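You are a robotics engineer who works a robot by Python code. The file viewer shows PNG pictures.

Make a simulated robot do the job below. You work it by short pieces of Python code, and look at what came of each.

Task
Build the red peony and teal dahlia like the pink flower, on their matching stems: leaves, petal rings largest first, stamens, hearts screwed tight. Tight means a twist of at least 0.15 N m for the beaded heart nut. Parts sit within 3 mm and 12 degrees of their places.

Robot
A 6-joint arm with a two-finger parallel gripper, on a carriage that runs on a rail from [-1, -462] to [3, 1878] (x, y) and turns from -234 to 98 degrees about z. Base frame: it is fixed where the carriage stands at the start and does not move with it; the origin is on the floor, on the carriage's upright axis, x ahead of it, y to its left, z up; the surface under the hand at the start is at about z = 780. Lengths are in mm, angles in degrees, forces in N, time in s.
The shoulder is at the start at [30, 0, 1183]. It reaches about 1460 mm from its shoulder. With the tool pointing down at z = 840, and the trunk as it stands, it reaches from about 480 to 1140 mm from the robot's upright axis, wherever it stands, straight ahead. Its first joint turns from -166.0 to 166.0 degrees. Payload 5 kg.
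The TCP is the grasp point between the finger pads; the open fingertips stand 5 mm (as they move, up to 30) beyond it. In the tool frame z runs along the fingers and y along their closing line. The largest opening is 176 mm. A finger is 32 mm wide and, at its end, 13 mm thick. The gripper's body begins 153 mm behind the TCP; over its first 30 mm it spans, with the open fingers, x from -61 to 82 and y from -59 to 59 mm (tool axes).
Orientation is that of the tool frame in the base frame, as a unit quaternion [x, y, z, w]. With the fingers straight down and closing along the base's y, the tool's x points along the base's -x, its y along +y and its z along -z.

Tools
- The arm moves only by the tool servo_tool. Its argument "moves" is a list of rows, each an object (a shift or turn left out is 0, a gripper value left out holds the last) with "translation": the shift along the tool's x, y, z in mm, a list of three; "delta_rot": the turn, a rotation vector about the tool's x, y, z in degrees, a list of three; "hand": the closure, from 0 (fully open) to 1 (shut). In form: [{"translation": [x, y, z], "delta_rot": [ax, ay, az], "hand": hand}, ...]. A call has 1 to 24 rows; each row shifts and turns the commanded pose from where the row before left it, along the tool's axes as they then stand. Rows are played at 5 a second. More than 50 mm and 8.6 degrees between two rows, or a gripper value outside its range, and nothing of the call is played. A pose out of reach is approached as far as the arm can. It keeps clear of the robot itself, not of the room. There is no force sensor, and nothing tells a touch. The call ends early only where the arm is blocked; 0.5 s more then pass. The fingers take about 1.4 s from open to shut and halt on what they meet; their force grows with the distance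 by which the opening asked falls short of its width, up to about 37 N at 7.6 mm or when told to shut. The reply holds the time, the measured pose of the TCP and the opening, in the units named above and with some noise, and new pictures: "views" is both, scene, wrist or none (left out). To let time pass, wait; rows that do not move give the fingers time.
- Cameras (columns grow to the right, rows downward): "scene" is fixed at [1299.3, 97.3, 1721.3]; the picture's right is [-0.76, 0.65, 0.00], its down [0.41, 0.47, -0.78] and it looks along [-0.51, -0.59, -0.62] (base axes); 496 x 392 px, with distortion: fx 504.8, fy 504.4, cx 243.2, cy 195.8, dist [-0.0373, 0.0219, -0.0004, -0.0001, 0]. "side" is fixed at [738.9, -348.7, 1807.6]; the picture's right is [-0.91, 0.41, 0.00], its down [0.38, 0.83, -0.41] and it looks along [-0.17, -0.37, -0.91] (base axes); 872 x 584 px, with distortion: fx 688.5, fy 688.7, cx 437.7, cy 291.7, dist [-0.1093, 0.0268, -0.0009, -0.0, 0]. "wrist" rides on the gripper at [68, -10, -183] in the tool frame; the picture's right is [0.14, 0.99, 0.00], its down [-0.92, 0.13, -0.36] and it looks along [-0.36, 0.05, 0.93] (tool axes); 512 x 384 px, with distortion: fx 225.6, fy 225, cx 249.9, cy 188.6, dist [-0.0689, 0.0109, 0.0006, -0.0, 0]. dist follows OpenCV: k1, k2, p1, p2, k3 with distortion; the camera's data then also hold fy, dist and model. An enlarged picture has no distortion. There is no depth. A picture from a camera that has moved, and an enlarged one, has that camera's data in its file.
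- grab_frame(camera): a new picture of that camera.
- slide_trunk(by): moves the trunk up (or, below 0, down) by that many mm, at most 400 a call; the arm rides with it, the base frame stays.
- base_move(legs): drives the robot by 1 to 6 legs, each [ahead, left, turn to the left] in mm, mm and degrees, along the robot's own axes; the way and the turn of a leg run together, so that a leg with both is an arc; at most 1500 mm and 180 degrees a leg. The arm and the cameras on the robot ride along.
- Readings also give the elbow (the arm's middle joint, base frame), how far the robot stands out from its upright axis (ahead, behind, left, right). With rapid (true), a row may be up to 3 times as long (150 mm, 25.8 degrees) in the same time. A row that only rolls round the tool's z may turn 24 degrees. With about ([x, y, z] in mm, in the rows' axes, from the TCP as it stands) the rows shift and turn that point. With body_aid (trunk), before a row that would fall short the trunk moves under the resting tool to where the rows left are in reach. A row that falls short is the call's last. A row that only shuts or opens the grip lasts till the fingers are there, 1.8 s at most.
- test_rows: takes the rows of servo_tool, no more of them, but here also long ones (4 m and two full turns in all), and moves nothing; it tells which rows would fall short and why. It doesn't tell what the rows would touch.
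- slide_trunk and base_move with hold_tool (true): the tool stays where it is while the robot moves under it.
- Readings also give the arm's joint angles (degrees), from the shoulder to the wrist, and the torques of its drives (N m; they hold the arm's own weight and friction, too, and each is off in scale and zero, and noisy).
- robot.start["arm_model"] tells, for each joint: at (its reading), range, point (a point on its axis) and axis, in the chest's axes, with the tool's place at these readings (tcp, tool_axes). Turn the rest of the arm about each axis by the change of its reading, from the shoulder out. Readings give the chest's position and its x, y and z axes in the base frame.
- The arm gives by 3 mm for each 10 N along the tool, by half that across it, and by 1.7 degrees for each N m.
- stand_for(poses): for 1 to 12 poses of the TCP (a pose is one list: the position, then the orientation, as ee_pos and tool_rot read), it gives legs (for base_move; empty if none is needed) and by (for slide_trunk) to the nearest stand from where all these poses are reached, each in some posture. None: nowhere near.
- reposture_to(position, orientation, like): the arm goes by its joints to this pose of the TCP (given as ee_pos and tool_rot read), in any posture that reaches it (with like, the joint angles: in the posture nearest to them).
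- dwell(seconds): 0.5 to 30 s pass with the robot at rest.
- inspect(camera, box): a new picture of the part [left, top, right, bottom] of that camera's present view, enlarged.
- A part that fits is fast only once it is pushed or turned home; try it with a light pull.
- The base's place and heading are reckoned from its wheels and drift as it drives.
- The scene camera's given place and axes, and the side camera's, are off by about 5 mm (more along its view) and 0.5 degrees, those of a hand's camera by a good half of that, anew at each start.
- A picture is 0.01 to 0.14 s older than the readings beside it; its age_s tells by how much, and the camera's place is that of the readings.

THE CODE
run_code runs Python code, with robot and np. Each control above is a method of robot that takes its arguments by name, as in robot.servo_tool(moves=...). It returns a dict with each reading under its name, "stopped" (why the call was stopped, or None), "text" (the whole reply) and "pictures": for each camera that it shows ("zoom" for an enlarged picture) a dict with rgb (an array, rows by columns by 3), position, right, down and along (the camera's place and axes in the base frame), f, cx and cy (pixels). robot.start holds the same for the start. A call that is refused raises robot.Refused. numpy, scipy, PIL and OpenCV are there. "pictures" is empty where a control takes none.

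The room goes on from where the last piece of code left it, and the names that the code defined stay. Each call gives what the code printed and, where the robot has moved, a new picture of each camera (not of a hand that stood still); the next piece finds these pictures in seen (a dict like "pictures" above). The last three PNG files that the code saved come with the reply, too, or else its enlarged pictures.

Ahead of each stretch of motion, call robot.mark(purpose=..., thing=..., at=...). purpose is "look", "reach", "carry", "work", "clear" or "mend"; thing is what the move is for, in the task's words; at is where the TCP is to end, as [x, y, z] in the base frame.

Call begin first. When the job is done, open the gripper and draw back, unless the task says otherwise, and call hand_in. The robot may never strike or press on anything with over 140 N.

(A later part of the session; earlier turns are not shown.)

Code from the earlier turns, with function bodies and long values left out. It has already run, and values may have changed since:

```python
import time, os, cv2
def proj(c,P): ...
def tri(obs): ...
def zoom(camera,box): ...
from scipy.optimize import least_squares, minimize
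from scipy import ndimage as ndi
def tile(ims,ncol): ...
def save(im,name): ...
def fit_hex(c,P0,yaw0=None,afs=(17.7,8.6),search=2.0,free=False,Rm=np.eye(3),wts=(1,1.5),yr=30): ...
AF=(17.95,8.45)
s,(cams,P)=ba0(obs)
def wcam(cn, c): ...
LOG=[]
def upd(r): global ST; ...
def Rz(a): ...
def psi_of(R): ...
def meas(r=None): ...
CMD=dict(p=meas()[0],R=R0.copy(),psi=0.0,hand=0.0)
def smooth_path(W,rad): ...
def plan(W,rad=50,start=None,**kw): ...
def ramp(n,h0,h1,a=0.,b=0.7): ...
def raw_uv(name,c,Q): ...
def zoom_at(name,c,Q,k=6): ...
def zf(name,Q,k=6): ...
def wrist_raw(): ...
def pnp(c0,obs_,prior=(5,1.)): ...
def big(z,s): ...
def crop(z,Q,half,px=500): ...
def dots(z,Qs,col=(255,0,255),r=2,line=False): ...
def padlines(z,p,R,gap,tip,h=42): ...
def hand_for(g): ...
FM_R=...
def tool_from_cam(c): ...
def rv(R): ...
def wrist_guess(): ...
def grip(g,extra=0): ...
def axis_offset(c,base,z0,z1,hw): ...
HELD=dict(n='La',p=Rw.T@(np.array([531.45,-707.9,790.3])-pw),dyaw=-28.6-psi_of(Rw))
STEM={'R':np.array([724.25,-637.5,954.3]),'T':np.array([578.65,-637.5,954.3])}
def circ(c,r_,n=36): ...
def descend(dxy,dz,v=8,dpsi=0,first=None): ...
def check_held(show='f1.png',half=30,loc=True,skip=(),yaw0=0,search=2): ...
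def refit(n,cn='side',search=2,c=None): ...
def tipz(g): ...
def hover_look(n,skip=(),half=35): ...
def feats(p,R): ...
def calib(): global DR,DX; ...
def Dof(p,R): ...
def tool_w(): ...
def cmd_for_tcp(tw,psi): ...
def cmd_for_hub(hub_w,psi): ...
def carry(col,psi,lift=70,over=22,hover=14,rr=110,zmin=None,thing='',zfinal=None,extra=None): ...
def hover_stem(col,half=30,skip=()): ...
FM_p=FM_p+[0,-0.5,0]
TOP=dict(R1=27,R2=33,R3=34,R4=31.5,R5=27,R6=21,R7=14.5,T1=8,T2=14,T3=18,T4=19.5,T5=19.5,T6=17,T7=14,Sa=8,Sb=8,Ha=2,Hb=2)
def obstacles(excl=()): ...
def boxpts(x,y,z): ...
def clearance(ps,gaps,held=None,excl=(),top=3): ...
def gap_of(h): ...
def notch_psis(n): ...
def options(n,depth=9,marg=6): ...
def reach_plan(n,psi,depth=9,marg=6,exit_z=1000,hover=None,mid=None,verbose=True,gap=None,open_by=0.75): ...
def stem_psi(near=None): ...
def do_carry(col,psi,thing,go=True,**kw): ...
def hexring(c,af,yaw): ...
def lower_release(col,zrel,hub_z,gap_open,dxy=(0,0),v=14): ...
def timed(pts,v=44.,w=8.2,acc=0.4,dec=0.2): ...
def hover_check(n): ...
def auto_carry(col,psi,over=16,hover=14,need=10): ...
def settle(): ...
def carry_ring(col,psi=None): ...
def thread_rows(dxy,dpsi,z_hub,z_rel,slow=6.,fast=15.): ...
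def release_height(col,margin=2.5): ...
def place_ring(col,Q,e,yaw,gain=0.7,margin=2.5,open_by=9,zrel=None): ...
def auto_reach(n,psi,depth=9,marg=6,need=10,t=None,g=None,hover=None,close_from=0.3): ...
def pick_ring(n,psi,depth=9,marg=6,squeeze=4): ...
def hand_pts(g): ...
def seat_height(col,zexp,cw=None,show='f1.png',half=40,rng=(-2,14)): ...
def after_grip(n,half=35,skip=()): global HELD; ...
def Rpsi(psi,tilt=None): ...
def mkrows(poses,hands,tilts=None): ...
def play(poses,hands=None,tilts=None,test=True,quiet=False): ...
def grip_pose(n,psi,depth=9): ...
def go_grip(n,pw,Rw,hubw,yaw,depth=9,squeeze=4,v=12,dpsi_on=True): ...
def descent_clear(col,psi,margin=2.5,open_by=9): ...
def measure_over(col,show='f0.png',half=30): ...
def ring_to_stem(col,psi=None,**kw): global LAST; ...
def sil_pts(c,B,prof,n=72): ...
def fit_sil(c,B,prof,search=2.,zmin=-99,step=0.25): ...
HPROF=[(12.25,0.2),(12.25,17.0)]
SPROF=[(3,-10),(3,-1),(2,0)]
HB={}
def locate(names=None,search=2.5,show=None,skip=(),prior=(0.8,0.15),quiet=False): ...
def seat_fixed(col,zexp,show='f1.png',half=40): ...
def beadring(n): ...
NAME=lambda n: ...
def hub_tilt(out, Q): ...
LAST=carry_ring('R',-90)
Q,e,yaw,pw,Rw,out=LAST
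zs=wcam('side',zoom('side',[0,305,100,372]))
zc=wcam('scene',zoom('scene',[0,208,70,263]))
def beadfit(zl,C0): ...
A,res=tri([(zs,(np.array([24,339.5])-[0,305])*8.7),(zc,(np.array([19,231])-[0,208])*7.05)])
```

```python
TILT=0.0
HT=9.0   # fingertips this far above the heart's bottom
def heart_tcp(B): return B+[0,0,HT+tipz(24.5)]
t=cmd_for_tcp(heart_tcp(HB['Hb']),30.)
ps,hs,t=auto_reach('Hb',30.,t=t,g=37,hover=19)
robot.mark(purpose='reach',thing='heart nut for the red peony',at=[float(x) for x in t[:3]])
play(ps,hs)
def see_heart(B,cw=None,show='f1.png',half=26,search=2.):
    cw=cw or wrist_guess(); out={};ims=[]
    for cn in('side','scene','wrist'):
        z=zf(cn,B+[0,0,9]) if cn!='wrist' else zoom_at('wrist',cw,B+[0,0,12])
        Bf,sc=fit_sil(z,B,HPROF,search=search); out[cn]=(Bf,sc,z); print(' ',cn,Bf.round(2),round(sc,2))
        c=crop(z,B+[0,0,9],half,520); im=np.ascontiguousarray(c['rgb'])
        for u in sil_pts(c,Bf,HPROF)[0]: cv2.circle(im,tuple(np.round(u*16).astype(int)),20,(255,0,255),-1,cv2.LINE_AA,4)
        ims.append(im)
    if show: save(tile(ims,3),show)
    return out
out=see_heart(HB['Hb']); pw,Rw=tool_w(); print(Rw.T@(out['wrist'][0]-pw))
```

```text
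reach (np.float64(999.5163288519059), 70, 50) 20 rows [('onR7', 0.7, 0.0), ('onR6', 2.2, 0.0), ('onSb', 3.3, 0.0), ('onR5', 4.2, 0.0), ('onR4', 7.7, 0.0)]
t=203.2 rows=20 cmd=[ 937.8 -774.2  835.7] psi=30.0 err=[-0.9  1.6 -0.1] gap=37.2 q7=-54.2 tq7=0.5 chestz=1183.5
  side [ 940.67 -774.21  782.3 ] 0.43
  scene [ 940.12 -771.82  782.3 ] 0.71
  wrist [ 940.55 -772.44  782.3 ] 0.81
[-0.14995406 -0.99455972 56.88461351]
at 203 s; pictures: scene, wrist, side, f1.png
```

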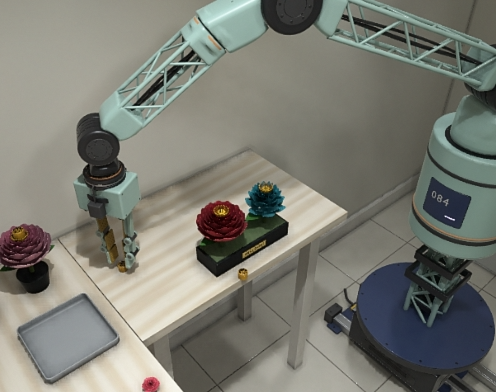

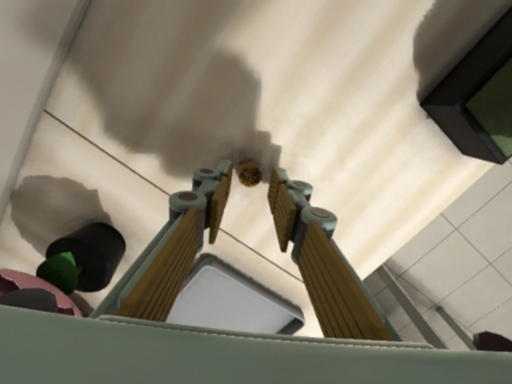

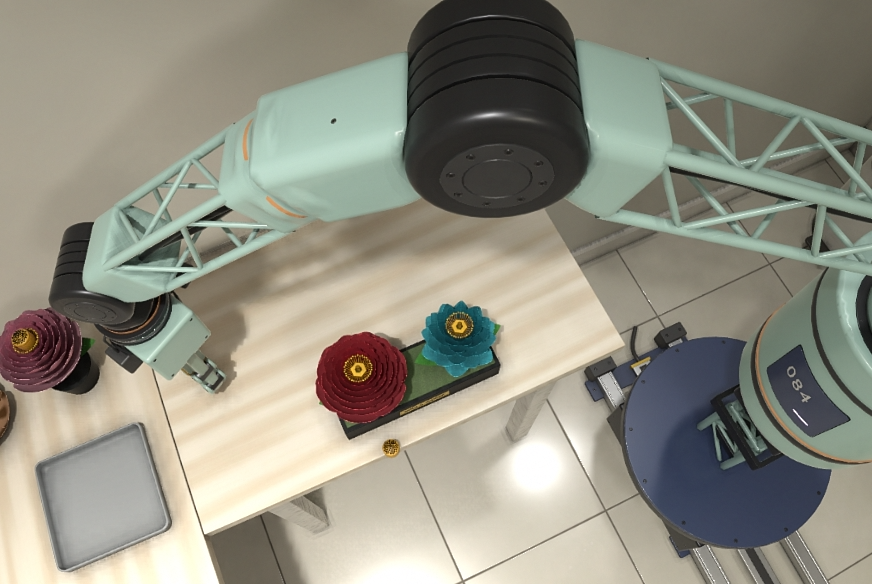

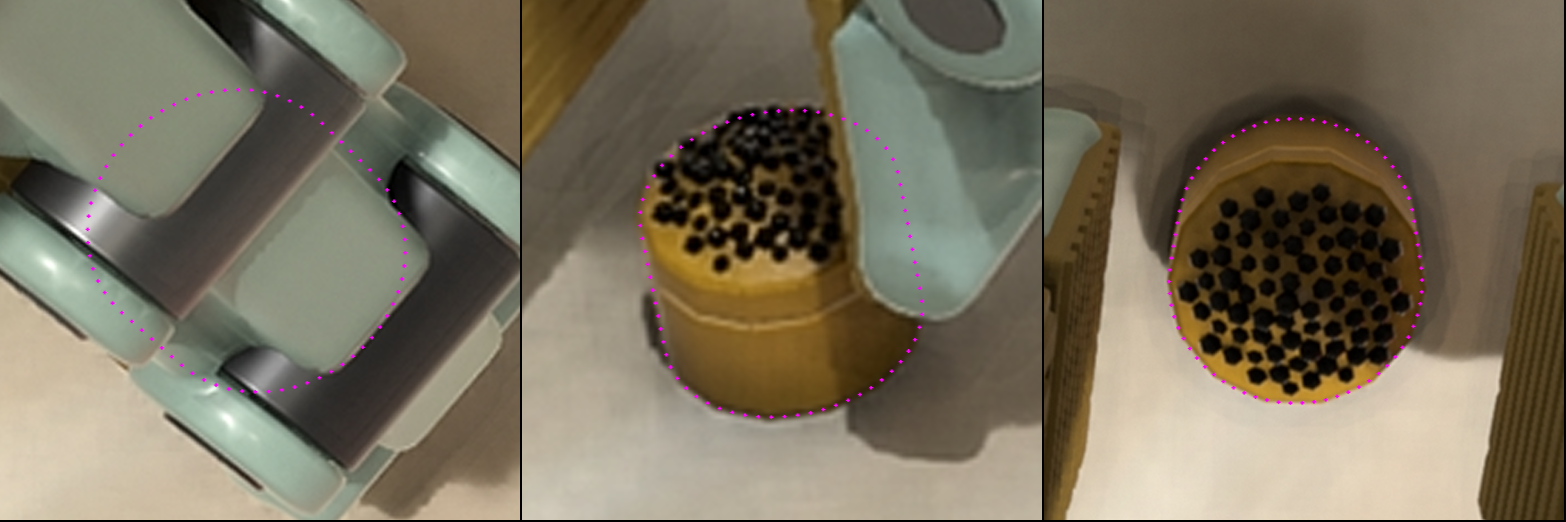

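```python
dw=out['wrist'][0]+[0,0,HT+tipz(24.5)]-pw; dw[:2]*=0.9
ps=descend(dw[:2],-dw[2],v=12,first=5); ps=np.vstack([ps,ps[-1:]]); hs=[None]*(len(ps)-1)+[hand_for(20)]
play(ps,hs,test=False)
out=see_heart(HB['Hb']); pw,Rw=tool_w(); hp=Rw.T@(out['wrist'][0]-pw); print(hp)
```

```text
t=205.0 rows=5 cmd=[ 938.3 -774.8  816.7] psi=30.0 err=[ 0.4  2.7 -0.8] gap=24.2 q7=-54.2 tq7=0.43 chestz=1183.5
  side [ 940.11 -773.76  782.3 ] 0.44
  scene [ 940.47 -772.29  782.3 ] 0.59
  wrist [ 940.38 -772.24  782.3 ] 0.81
[ 0.02709847  0.06655814 37.93777072]
at 205 s; pictures: scene, wrist, side, f1.png
```

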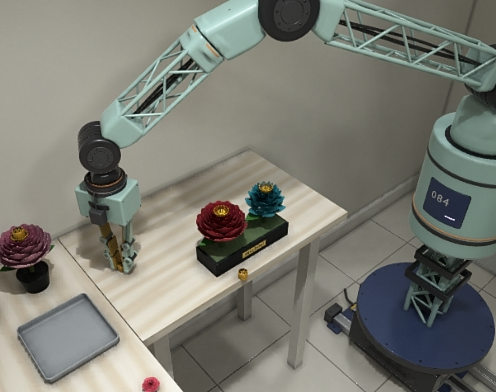

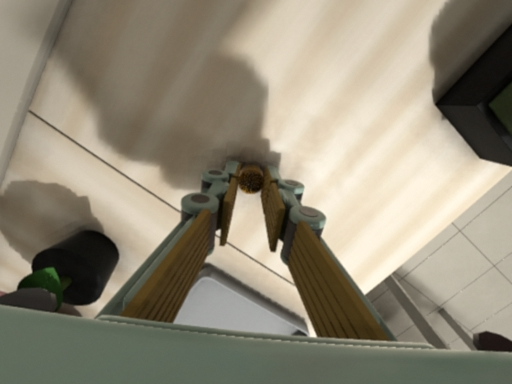

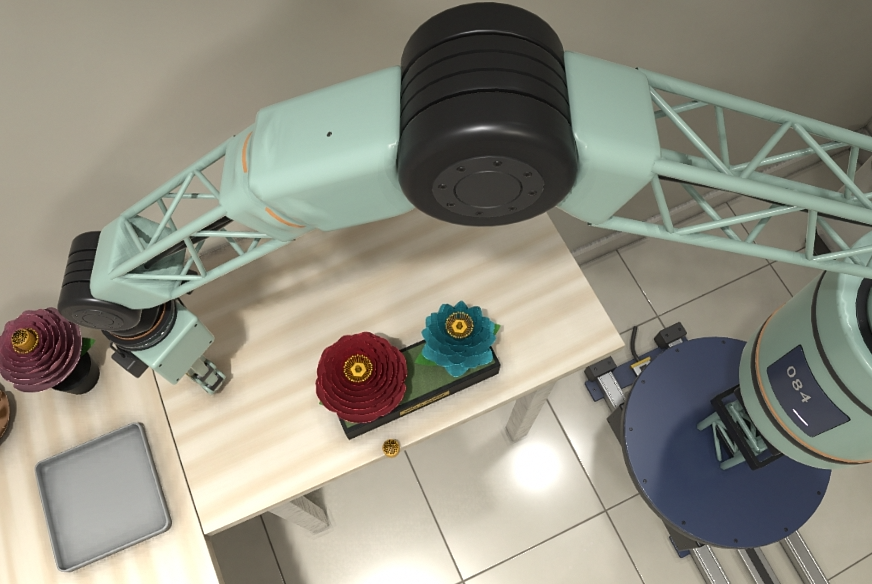

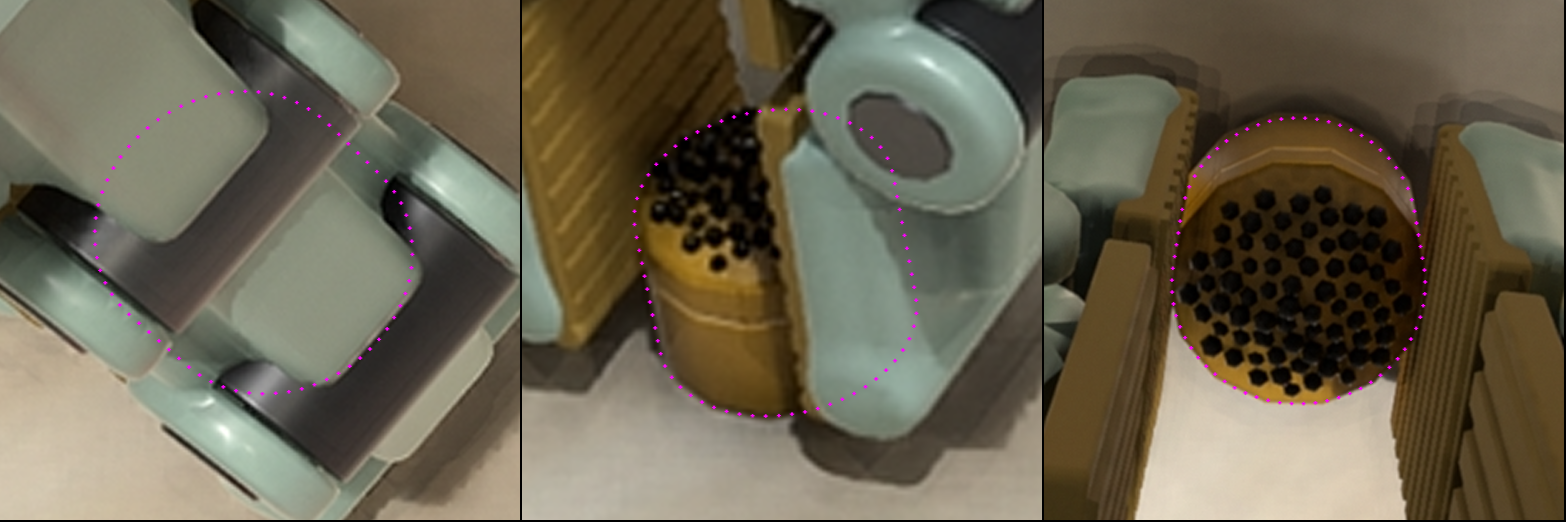

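```python
def yellow(z):
    im=z['rgb'].astype(np.float32); return ndi.gaussian_filter(np.clip(np.minimum(im[...,0],im[...,1]*1.3)-1.8*im[...,2],0,None),0.8)
def bead_pts(ph):
    a=np.radians(ph+np.arange(36)*10); odd=np.arange(36)%2
    r_=17.25+np.where(odd,BR,-BR); z_=4.5+np.where(odd,BZ,-BZ); return np.stack([r_*np.cos(a),r_*np.sin(a),z_],-1)
BR,BZ=0.2,0.6
def fit_beads(zl,C0,mask=None,search=1.5,ph0=None,free=False):
    ys=[yellow(z) for z in zl]
    def f(x):
        global BR,BZ
        if free: BR,BZ=x[3],x[4]
        pts=bead_pts(x[2]); m=np.ones(36,bool) if mask is None else mask(pts); pts=pts[m]+C0+[x[0],x[1],x[5] if free else 0]
        s=0
        for z,y in zip(zl,ys):
            uv=proj(z,pts); px=z['f']/np.linalg.norm(C0-z['pos']); a=np.arange(8)*np.pi/4; o=np.stack([np.cos(a),np.sin(a)],1)
            g=lambda r_:ndi.map_coordinates(y,(uv[:,None]+o*r_*px).reshape(-1,2)[:,::-1].T,order=1).mean()
            s+=g(0.7)-g(1.5)
        return -s
    g=np.arange(-search,search+.01,0.3); ex=[BR,BZ,0] if free else []
    x=min((f([a,b,p]+ex),a,b,p) for a in g for b in g for p in(np.arange(0,20,2.) if ph0 is None else [ph0]))[1:]
    x=np.r_[x,ex]; r=minimize(f,x,method='Nelder-Mead',options=dict(initial_simplex=np.vstack([x,x+np.diag([.2,.2,1]+[.2]*len(ex))]),xatol=.005))
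    f(r.x); return C0+[r.x[0],r.x[1],0],r.x[2:],-r.fun
BEAD={}
for col in 'RT':
    C0_=np.r_[STEM[col][:2],943.4]; zl=[zf(cn,C0_) for cn in('side','scene')]
    C,x,sc=fit_beads(zl,C0_,search=0.6,free=True); BEAD[col]=(C+[0,0,x[3]],x[0]); print(col,C.round(2),x.round(2),round(sc,1))
    print('  hub',[fit_hex(z,C0_,yaw0=0,afs=AF[:1],search=0.5)[:2] for z in zl])
HELD=dict(n='Hb',p=np.array([0.03,0.0,29.94]),dyaw=0,ok=True); TOP['Hb']=TOP['Ha']=12
ps=auto_carry('R',146.,hover=11.5,over=14); TOP['Ha']=2
robot.mark(purpose='carry',thing='heart nut for the red peony',at=[float(x) for x in cmd_for_hub(STEM['R']+[0,0,6],146.)[:3]])
play(np.vstack([ps,ps[-1:]]))
def see_on_stem(col,show='f1.png',hz=None):
    pw,Rw=tool_w(); B=pw+Rw@(HELD['p']+[0,0,8]); cw=wrist_guess()
    zw=zoom_at('wrist',cw,B+[0,0,3]); Bf,sc=fit_sil(zw,B,HPROF,search=1.0)
    C0_,ph=BEAD[col]
    def mask(pts):
        q=pts@Rw; return (q[:,0]>0)&(np.abs(q[:,1])<11.5)
    C,x,sb=fit_beads([zw],C0_,mask=mask,ph0=ph,search=1.8)
    rel=(Bf-C)[:2]+(C0_-STEM[col])[:2]
    print('nut pred',B.round(2),'seen',(Bf-B)[:2].round(2),round(sc,2),'beads',(C-C0_)[:2].round(2),round(x[0]-ph,1),round(sb,1),'=> nut off axis',rel.round(2))
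    c=crop(zw,B+[0,0,3],26,600); dots(c,C+bead_pts(x[0]),(255,0,255),r=2)
    im=c['rgb']
    for u in sil_pts(c,Bf,HPROF)[0]: cv2.circle(im,tuple(np.round(u*16).astype(int)),16,(0,255,255),-1,cv2.LINE_AA,4)
    if show: save(tile([crop(zf('side',B),B+[0,0,5],35,600)['rgb'],crop(zf('scene',B),B+[0,0,5],35,600)['rgb'],im],3),show)
    return rel,B
rel,B=see_on_stem('R')
```

```text
R [ 724.66 -637.48  943.4 ] [0.05 0.31 0.51 0.59] 91.3
  hub [(array([ 724.61570698, -637.69619474,  943.4       ]), np.float64(0.557728308876517)), (array([ 724.65088089, -637.91956568,  943.4       ]), np.float64(1.3407690685419242))]
T [ 578.89 -637.65  943.4 ] [-0.16  0.29  0.52 -0.2 ] 85.0
  hub [(array([ 578.94633401, -637.58626503,  943.4       ]), np.float64(-0.23947101320443825)), (array([ 578.9280838 , -637.65853859,  943.4       ]), np.float64(0.21558199379595108))]
carry (60, 70) 19 rows [('stemR', 6.0, 19.0), ('onR7', 7.3, 19.0), ('onSb', 7.3, 19.0), ('onR6', 8.8, 19.0)]
Traceback (most recent call last):
  File "code83", line 30, in <module>
    ps=auto_carry('R',146.,hover=11.5,over=14); TOP['Ha']=2
  File "code49", line 17, in auto_carry
    print('carry',best[3:],len(best[1]),'rows',best[2]); assert best[0][0]>-1.5
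                                                                ^^^^^^^^^^^^^^^
AssertionError
at 205 s; pictures: 932_zoom.png, 933_zoom.png, 934_zoom.png
```

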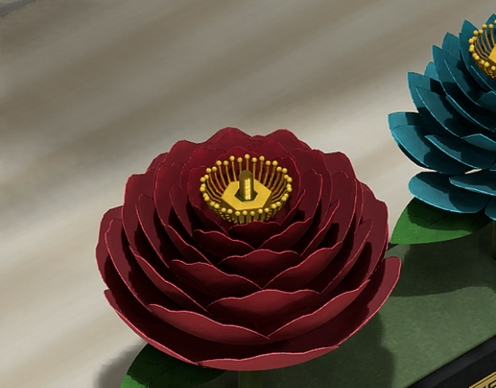

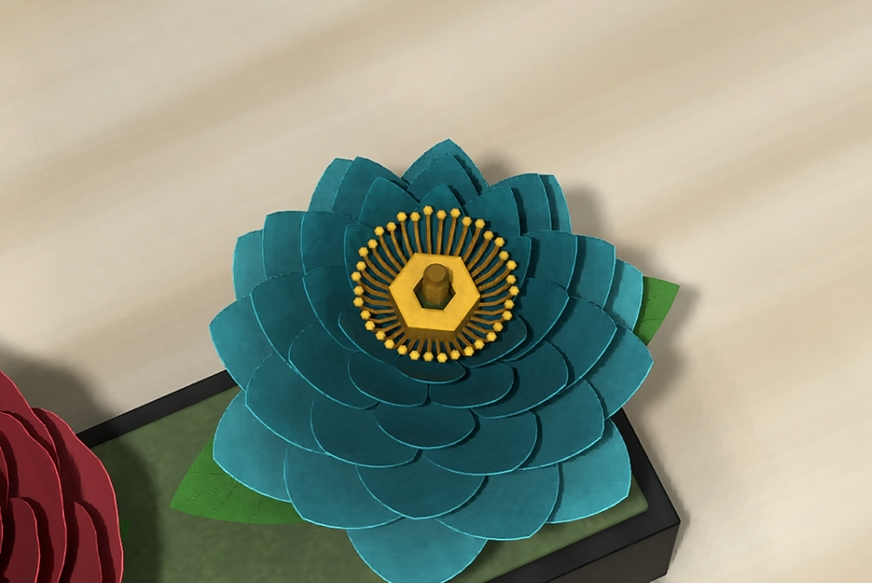

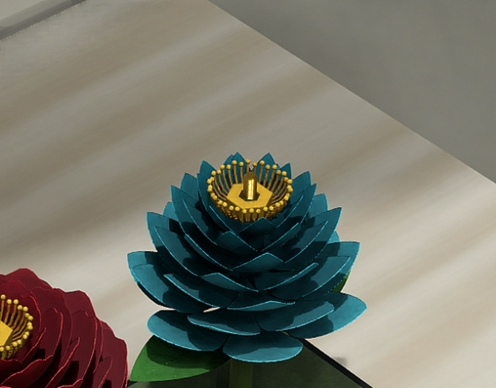

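```python
ims=[]
for col in 'RT':
    for cn in('side','scene'):
        z=zf(cn,STEM[col]); Bf,sc=fit_sil(z,STEM[col],SPROF,zmin=-5,search=1); print(col,cn,Bf.round(2),round(sc,2))
        c=crop(z,STEM[col]-[0,0,6],14,450); dots(c,circ(STEM[col],2),line=True); dots(c,hexring(np.r_[STEM[col][:2],943.4],AF[0],0),(0,255,255),line=True); ims.append(c['rgb'])
save(tile(ims,4),'f1.png')
ims=[]
for Q in([775.6,-595.5,826],[528,-595.3,826]):
    Q=np.array(Q); ims+=[crop(cams['side'],Q,12,300)['rgb'],crop(zf('side',Q),Q,12,300)['rgb']]
save(tile(ims,4),'f2.png')
```

```text
R side [ 724.43 -637.49  954.3 ] 1.04
R scene [ 724.3  -638.17  954.3 ] 0.93
T side [ 578.79 -637.5   954.3 ] 0.95
T scene [ 579.28 -639.03  954.3 ] 0.78
at 205 s; pictures: f1.png, f2.png
```

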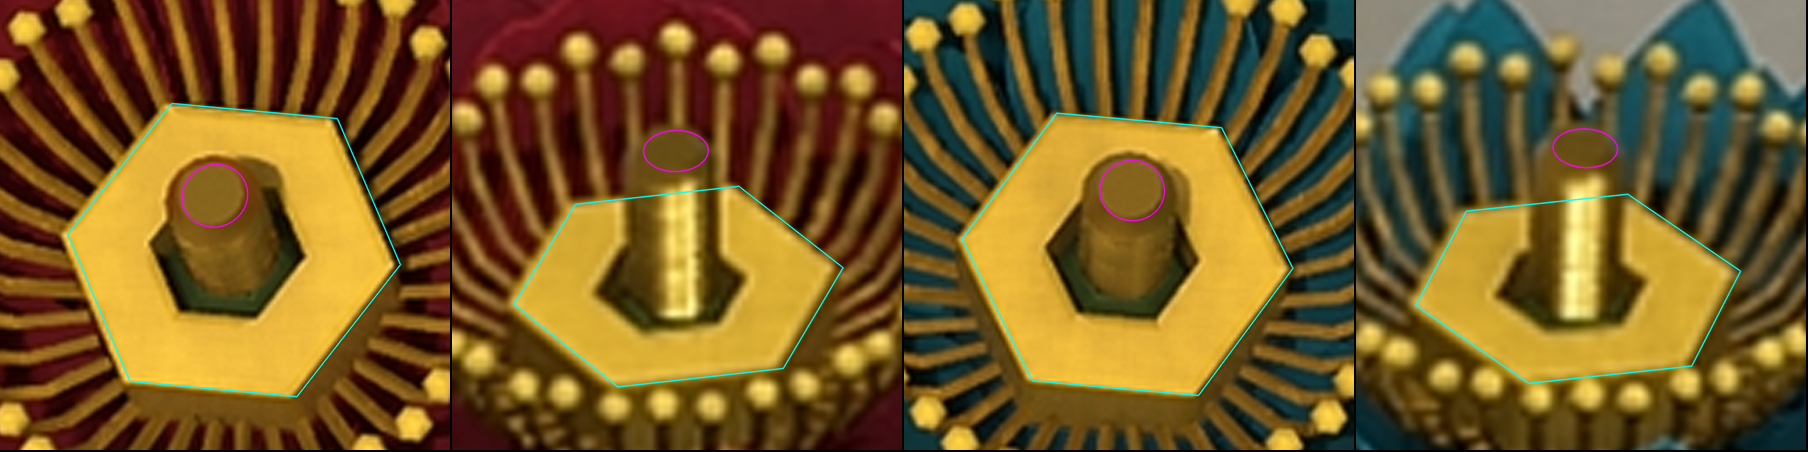

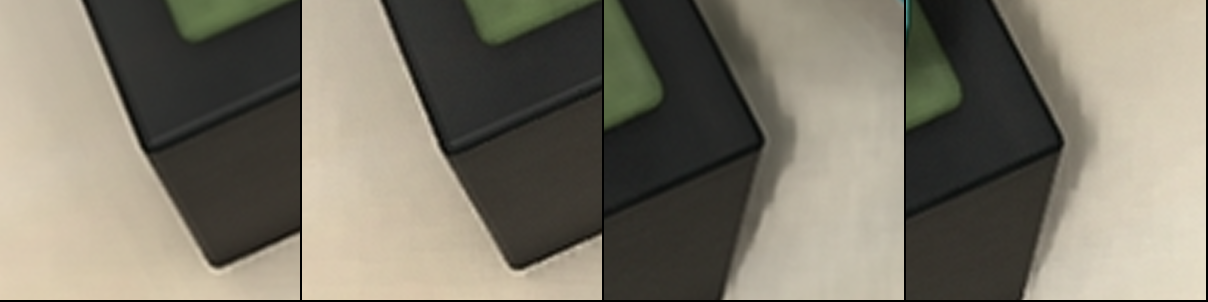

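```python
STEM['R'][:2]=[724.45,-637.5]; STEM['T'][:2]=[578.82,-637.5]
ps=auto_carry('R',146.,hover=11.5,over=16,need=7); TOP['Ha']=2
robot.mark(purpose='carry',thing='heart nut for the red peony',at=[float(x) for x in cmd_for_hub(STEM['R']+[0,0,6],146.)[:3]])
play(np.vstack([ps,ps[-1:]]))
def see_on_stem(col,show='f1.png',hz=None):
    pw,Rw=tool_w(); B=pw+Rw@(HELD['p']+[0,0,8]); cw=wrist_guess()
    zw=zoom_at('wrist',cw,B+[0,0,3]); Bf,sc=fit_sil(zw,B,HPROF,search=1.0)
    C0_,ph=BEAD[col]
    def mask(pts):
        q=pts@Rw; return (q[:,0]>0)&(np.abs(q[:,1])<11.5)
    C,x,sb=fit_beads([zw],C0_,mask=mask,ph0=ph,search=1.8)
    rel=(Bf-C)[:2]+(C0_-STEM[col])[:2]
    print('nut pred',B.round(2),'seen',(Bf-B)[:2].round(2),round(sc,2),'beads',(C-C0_)[:2].round(2),round(x[0]-ph,1),round(sb,1),'=> nut off axis',rel.round(2))
    c=crop(zw,B+[0,0,3],26,600); dots(c,C+bead_pts(x[0]),(255,0,255),r=2)
    im=c['rgb']
    for u in sil_pts(c,Bf,HPROF)[0]: cv2.circle(im,tuple(np.round(u*16).astype(int)),16,(0,255,255),-1,cv2.LINE_AA,4)
    if show: save(tile([crop(zf('side',B),B+[0,0,5],35,600)['rgb'],crop(zf('scene',B),B+[0,0,5],35,600)['rgb'],im],3),show)
    return rel,B
rel,B=see_on_stem('R')
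```

```text
carry (60, 70) 19 rows [('stemR', 6.0, 19.0), ('onR7', 7.3, 19.0), ('onSb', 7.3, 19.0), ('onR6', 8.8, 19.0)]
t=209.3 rows=20 cmd=[ 722.2 -638.9  992.8] psi=146.0 err=[-1.1  1.8  0.7] gap=24.2 q7=-167.5 tq7=0.48 chestz=1183.5
nut pred [ 724.43 -637.49  957.8 ] seen [ 0.61 -0.37] 0.79 beads [ 1.33 -0.36] 0.2 64.7 => nut off axis [-0.74  0.01]
at 209 s; pictures: scene, wrist, side, f1.png
```

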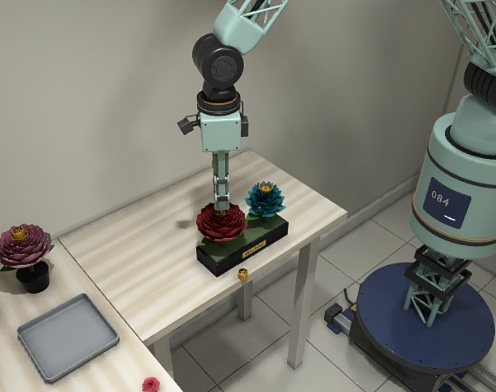

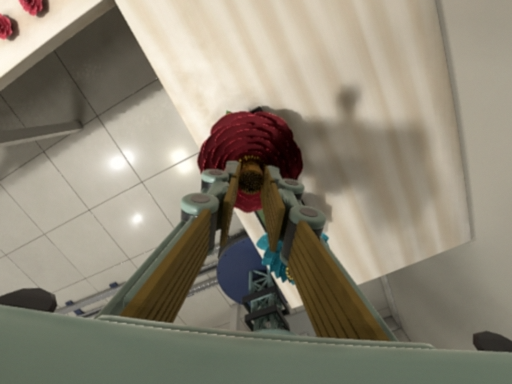

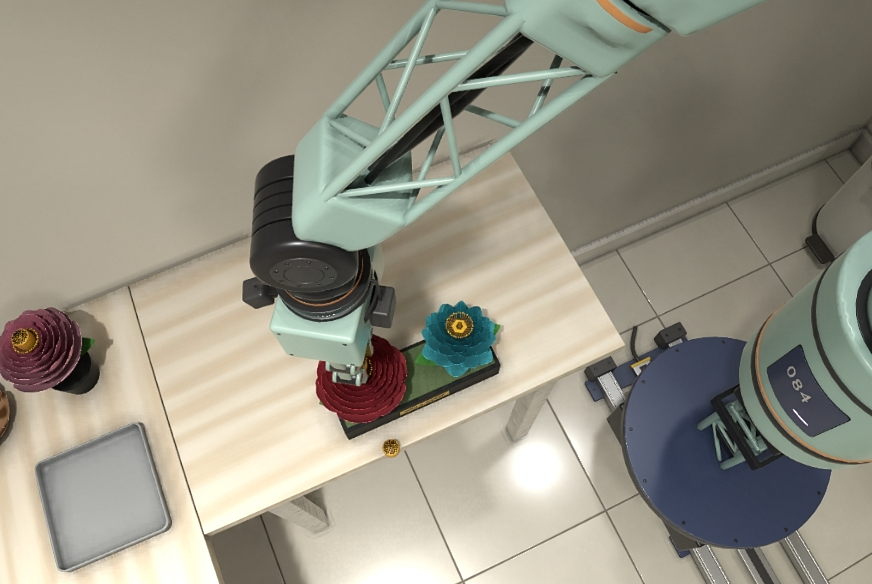

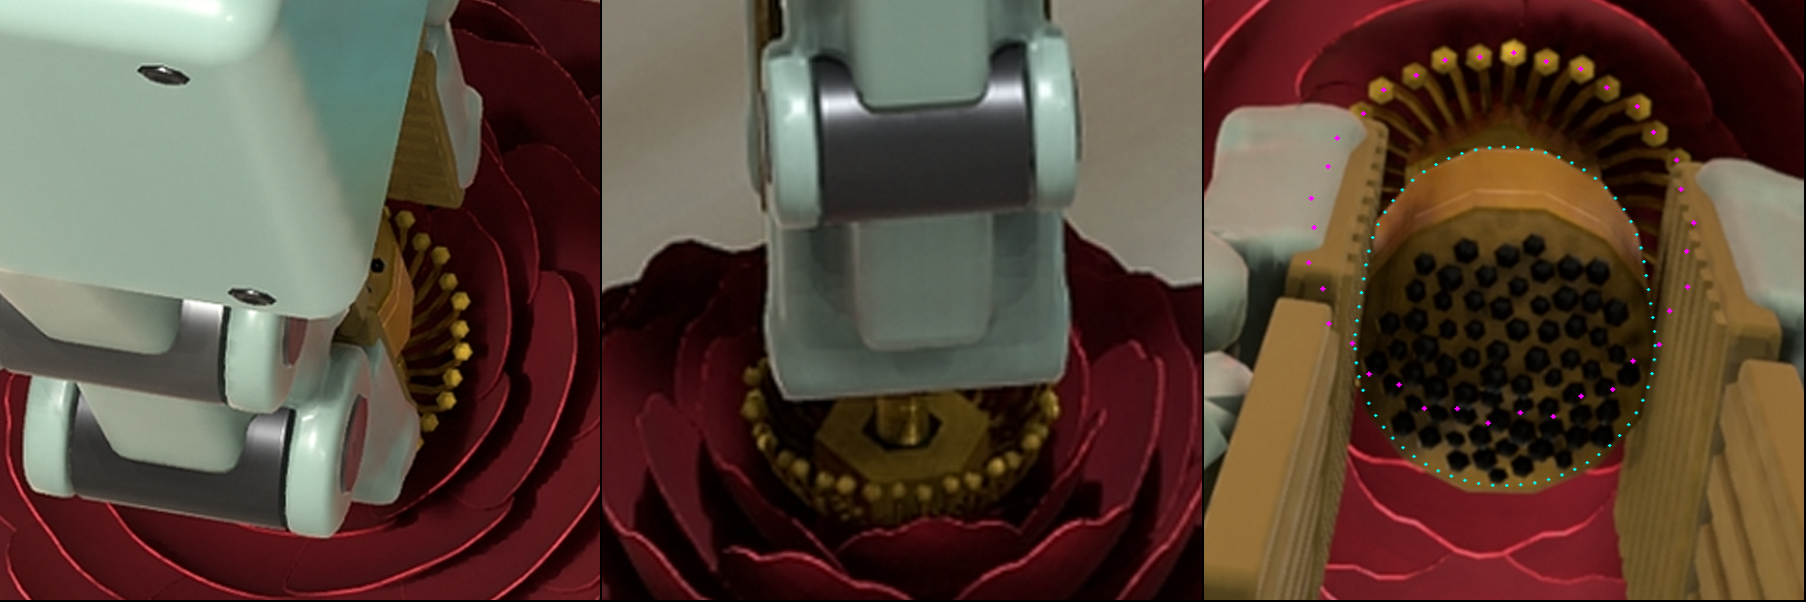

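```python
def in_hand(z):
    e=dict(z); e['pos']=FM_p.copy(); e['R']=FM_R.copy(); return e
zp=in_hand(out['wrist'][2]); pw,Rw=tool_w(); zn=in_hand(zoom_at('wrist',wrist_guess(),pw+Rw@[0,0,30]))
a=crop(zp,np.array([0,0,28.]),20,800); b=crop(zn,np.array([0,0,28.]),20,800)
for c in(a,b):
    c['rgb']=np.clip(c['rgb'].astype(float)*1.5,0,255).astype(np.uint8)
    for z_ in(37.94,37.94-17): dots(c,circ([0,0,z_],12.25,48),(0,255,255),r=1)
save(tile([a['rgb'],b['rgb']],2),'f1.png')
```

```text
at 209 s; pictures: f1.png
```

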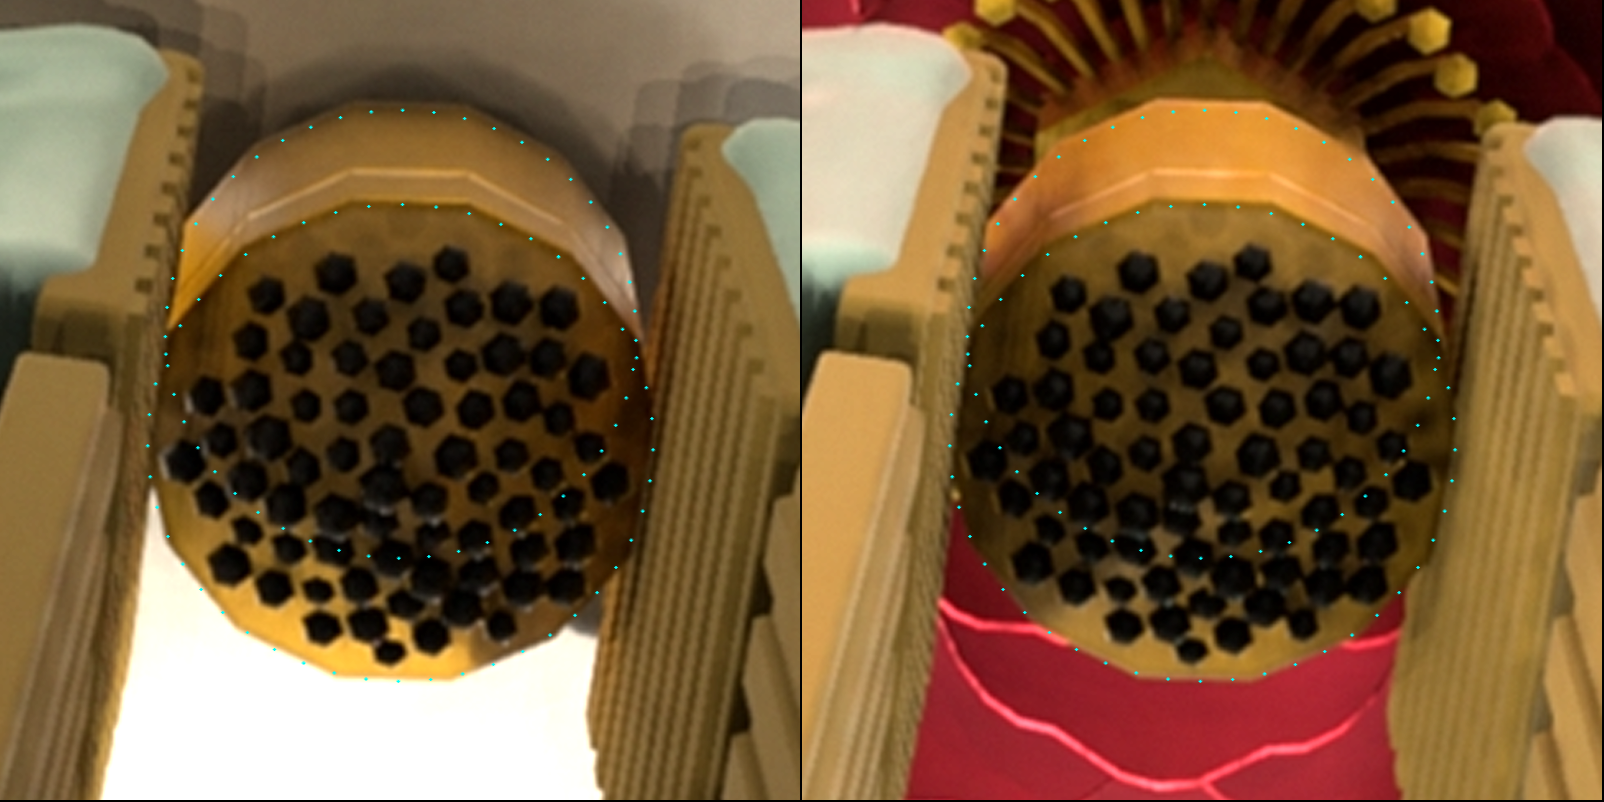

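```python
settle()
HPROF=[(12.6,0.2),(12.2,17.0)]
def see_on_stem(col,show='f1.png'):
    pw,Rw=tool_w(); B=pw+Rw@(HELD['p']+[0,0,8]); cw=wrist_guess()
    zw=zoom_at('wrist',cw,B+[0,0,3])
    C0_,ph=BEAD[col]
    def mask(pts):
        q=pts@Rw; return (q[:,0]>0)&(np.abs(q[:,1])<11.5)
    C,x,sb=fit_beads([zw],C0_,mask=mask,ph0=ph,search=2.1)
    rel=(B-STEM[col])[:2]-(C-C0_)[:2]
    print('nut pred',B.round(2),'beads',(C-C0_)[:2].round(2),round(x[0]-ph,1),round(sb,1),'=> nut off axis',rel.round(2))
    c=crop(zw,B+[0,0,3],26,600); dots(c,C+bead_pts(x[0]),(255,0,255),r=2)
    g=ST['finger_gap']; ims=[]
    for cn in('side','scene'):
        z=crop(zf(cn,B),B+[0,0,20],45,600)
        for s in(-1,1):
            for zz_,yy in((tipz(g)-45,g/2+17.7),(tipz(g)-94.6,g/2+18.9)):
                for xx in(-20.4,20.4): dots(z,[pw+Rw@[xx,s*yy,zz_]],(255,0,255),r=2)
        ims.append(z['rgb'])
    if show: save(tile(ims+[c['rgb']],3),show)
    return rel,B
rel,B=see_on_stem('R')
```

```text
nut pred [ 724.43 -637.49  957.8 ] beads [ 1.23 -0.41] 0.2 63.1 => nut off axis [-1.25  0.42]
at 210 s; pictures: scene, wrist, side, f1.png
```

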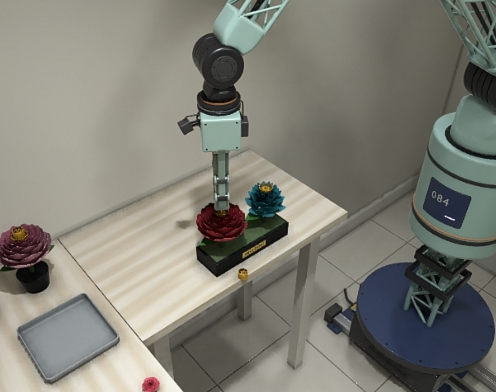

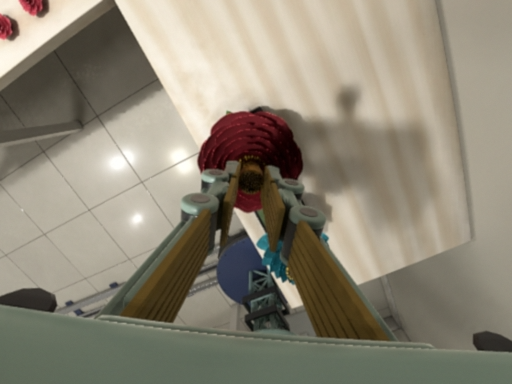

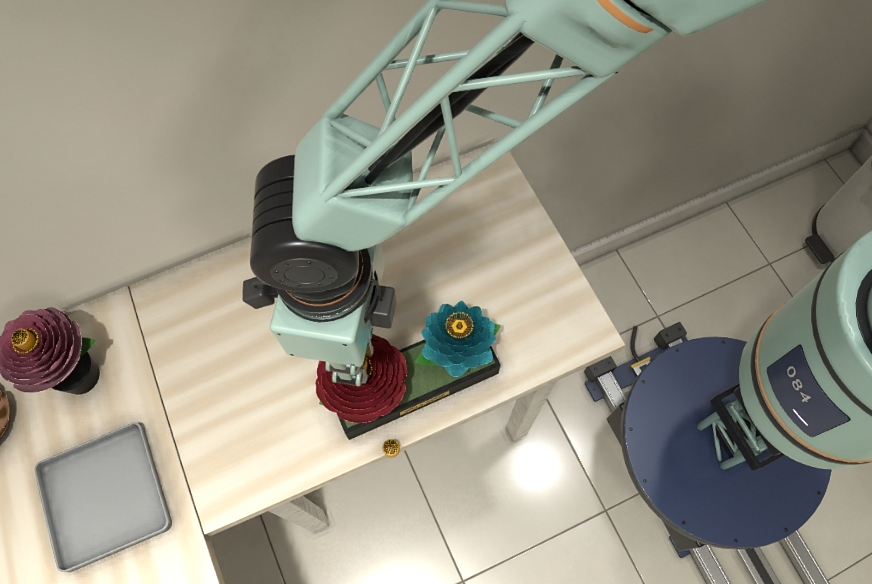

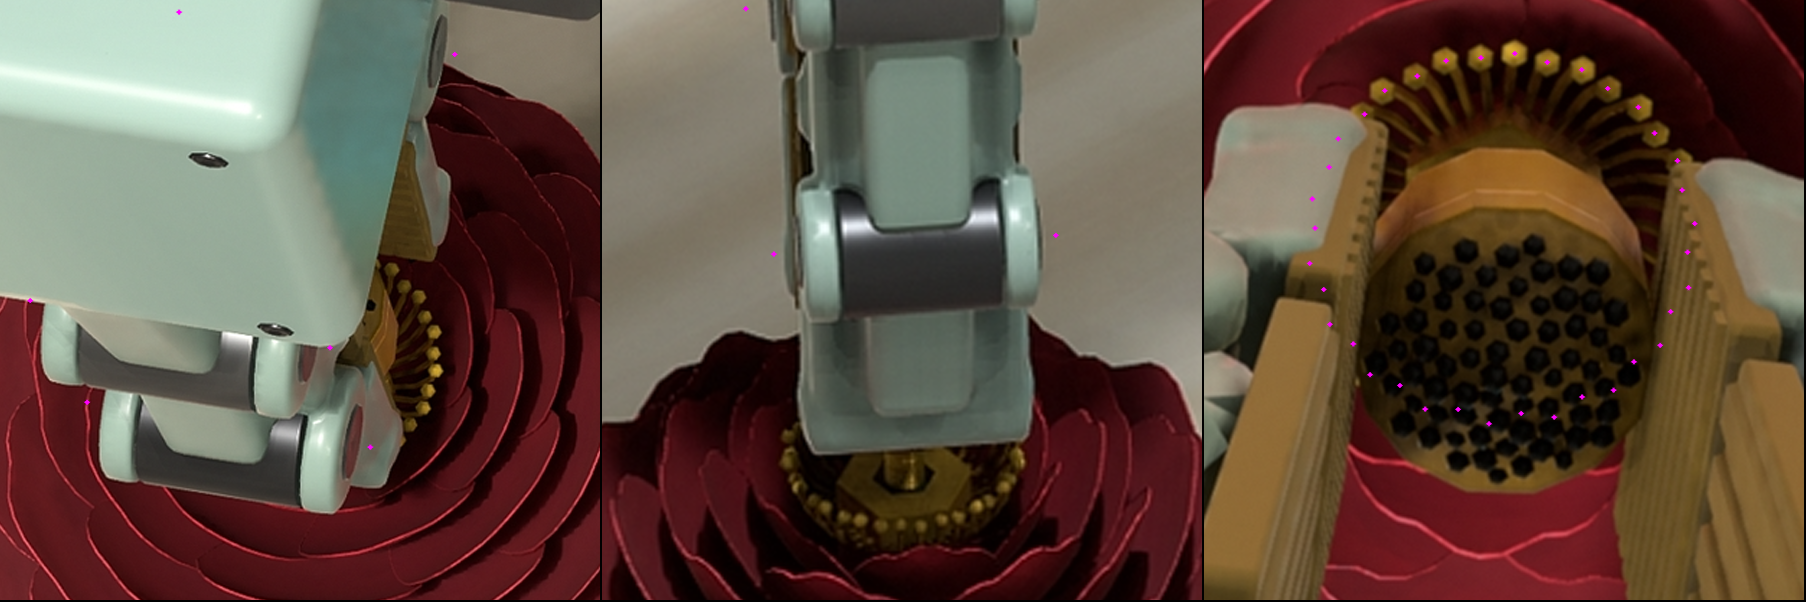

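```python
def snap(Q): return {cn:zf(cn,Q) for cn in('side','scene')}
def track(s0,s1,Q0,Q1,half=9):
    # 3D displacement of the hand's patch around Q0 (expected at Q1)
    o=[];sc=[]
    for cn in('side','scene'):
        a=crop(s0[cn],Q0,half,int(half*20)); b=crop(s1[cn],Q1,half+5,int((half+5)*20))
        g=lambda c:cv2.cvtColor(c['rgb'],cv2.COLOR_RGB2GRAY).astype(np.float32)
        m=cv2.matchTemplate(g(b),g(a),cv2.TM_CCOEFF_NORMED); _,mx,_,loc=cv2.minMaxLoc(m)
        o.append((b,np.array(loc)+half*10.)); sc.append(round(mx,2))
    Q,res=tri(o); return Q-Q0,sc,np.round(res,2)
pw,Rw=tool_w(); K0=pw+Rw@[-17.5,-29.8,-16]; s0=snap(K0)
robot.mark(purpose='work',thing='heart nut on the red peony',at=[float(x) for x in cmd_for_hub(np.r_[STEM['R'][:2],943.4+8],146.)[:3]])
p0=np.r_[CMD['p'],CMD['psi']]
play(np.array([p0+[0.65,-0.3,-1.5,0],p0+[0.65,-0.3,-4,0],p0+[0.65,-0.3,-6,0],p0+[0.65,-0.3,-6,0]]),test=False); print(ST['joint torques'],LOG[-2]['joint torques'])
s1=snap(K0); print(track(s0,s1,K0,K0+[0.65,-0.3,-5]))
rel,B=see_on_stem('R')
```

```text
t=210.8 rows=4 cmd=[ 722.9 -639.2  986.8] psi=146.0 err=[-1.3  2.2  0.1] gap=24.2 q7=-167.4 tq7=0.45 chestz=1183.5
[-3.45, -67.91, -4.13, -13.71, 0.27, -0.45, 0.45] [-3.6, -67.41, -4.08, -14.13, 0.17, -0.66, 0.46]
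(array([ 0.88393181,  0.01800308, -5.71775397]), [0.98, 0.99], array([0.03, 0.03]))
nut pred [ 725.09 -637.78  951.81] beads [ 1.11 -0.91] 0.4 58.9 => nut off axis [-0.47  0.63]
at 211 s; pictures: scene, wrist, side, f1.png
```

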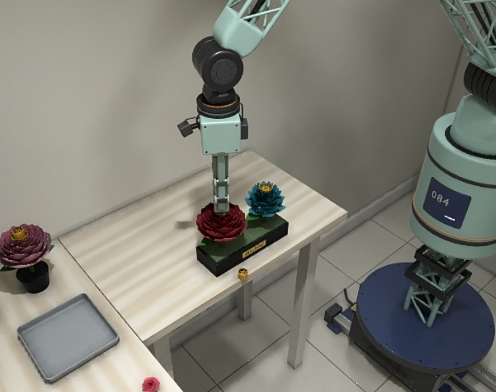

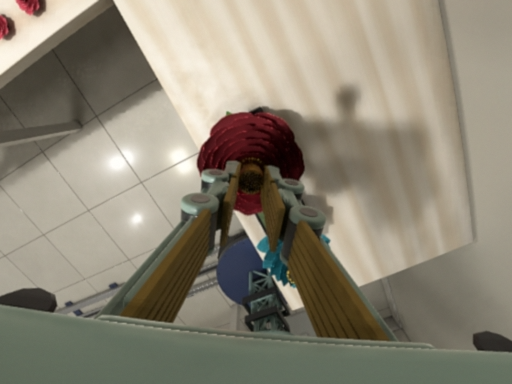

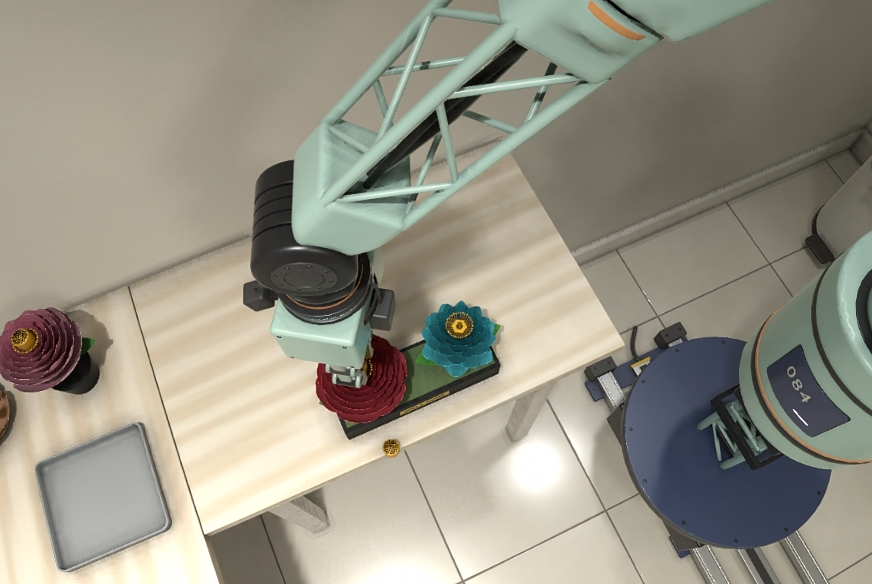

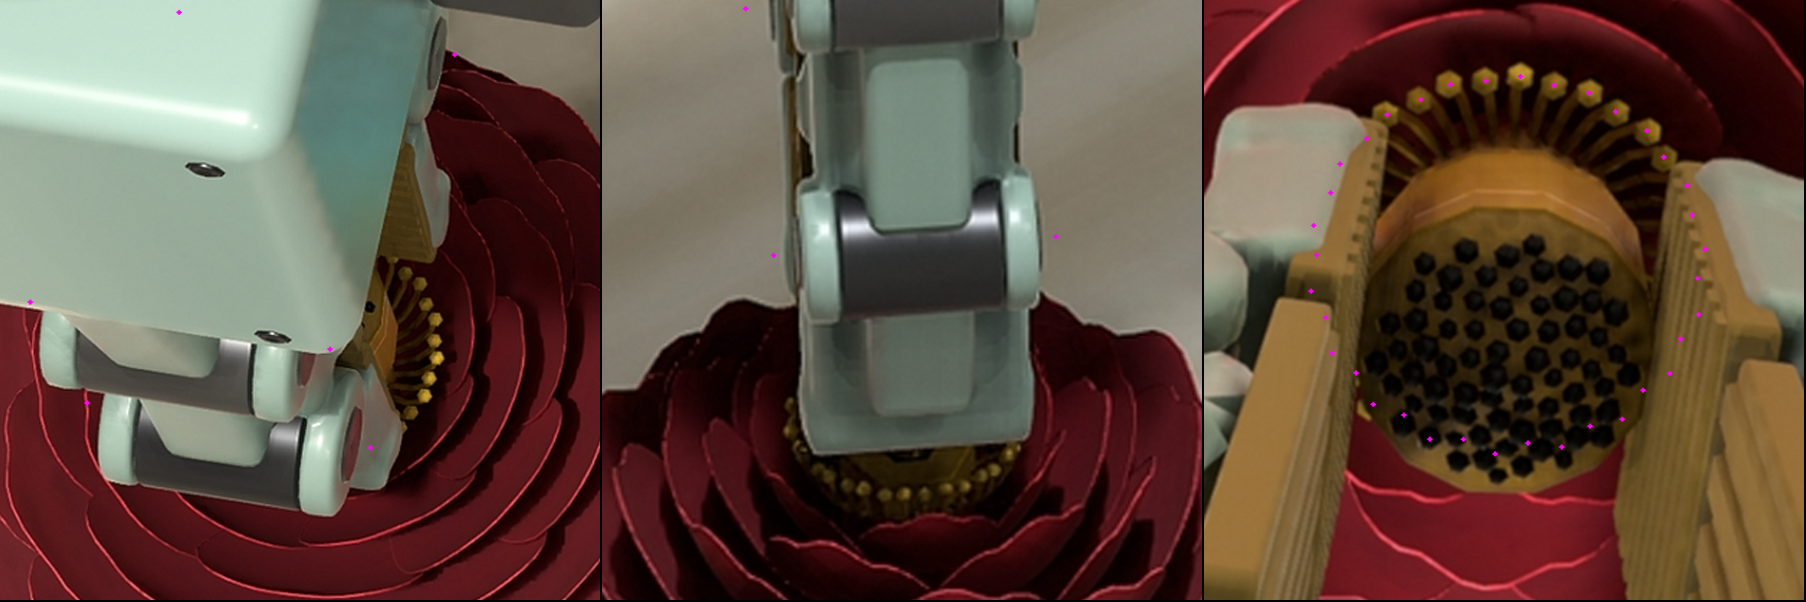

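```python
rel,B=see_on_stem('R','f1.png')
r=robot.grab_frame(camera='side'); 
from PIL import Image
Image.fromarray(r['pictures']['side']['rgb']).save('f2.png')
r=robot.grab_frame(camera='wrist'); 
Image.fromarray(r['pictures']['wrist']['rgb']).resize((1024,768),Image.BICUBIC).save('f3.png')
```

```text
nut pred [ 725.09 -637.78  951.81] beads [ 1.11 -0.91] 0.4 57.5 => nut off axis [-0.47  0.63]
at 211 s; pictures: f1.png, f2.png, f3.png
```

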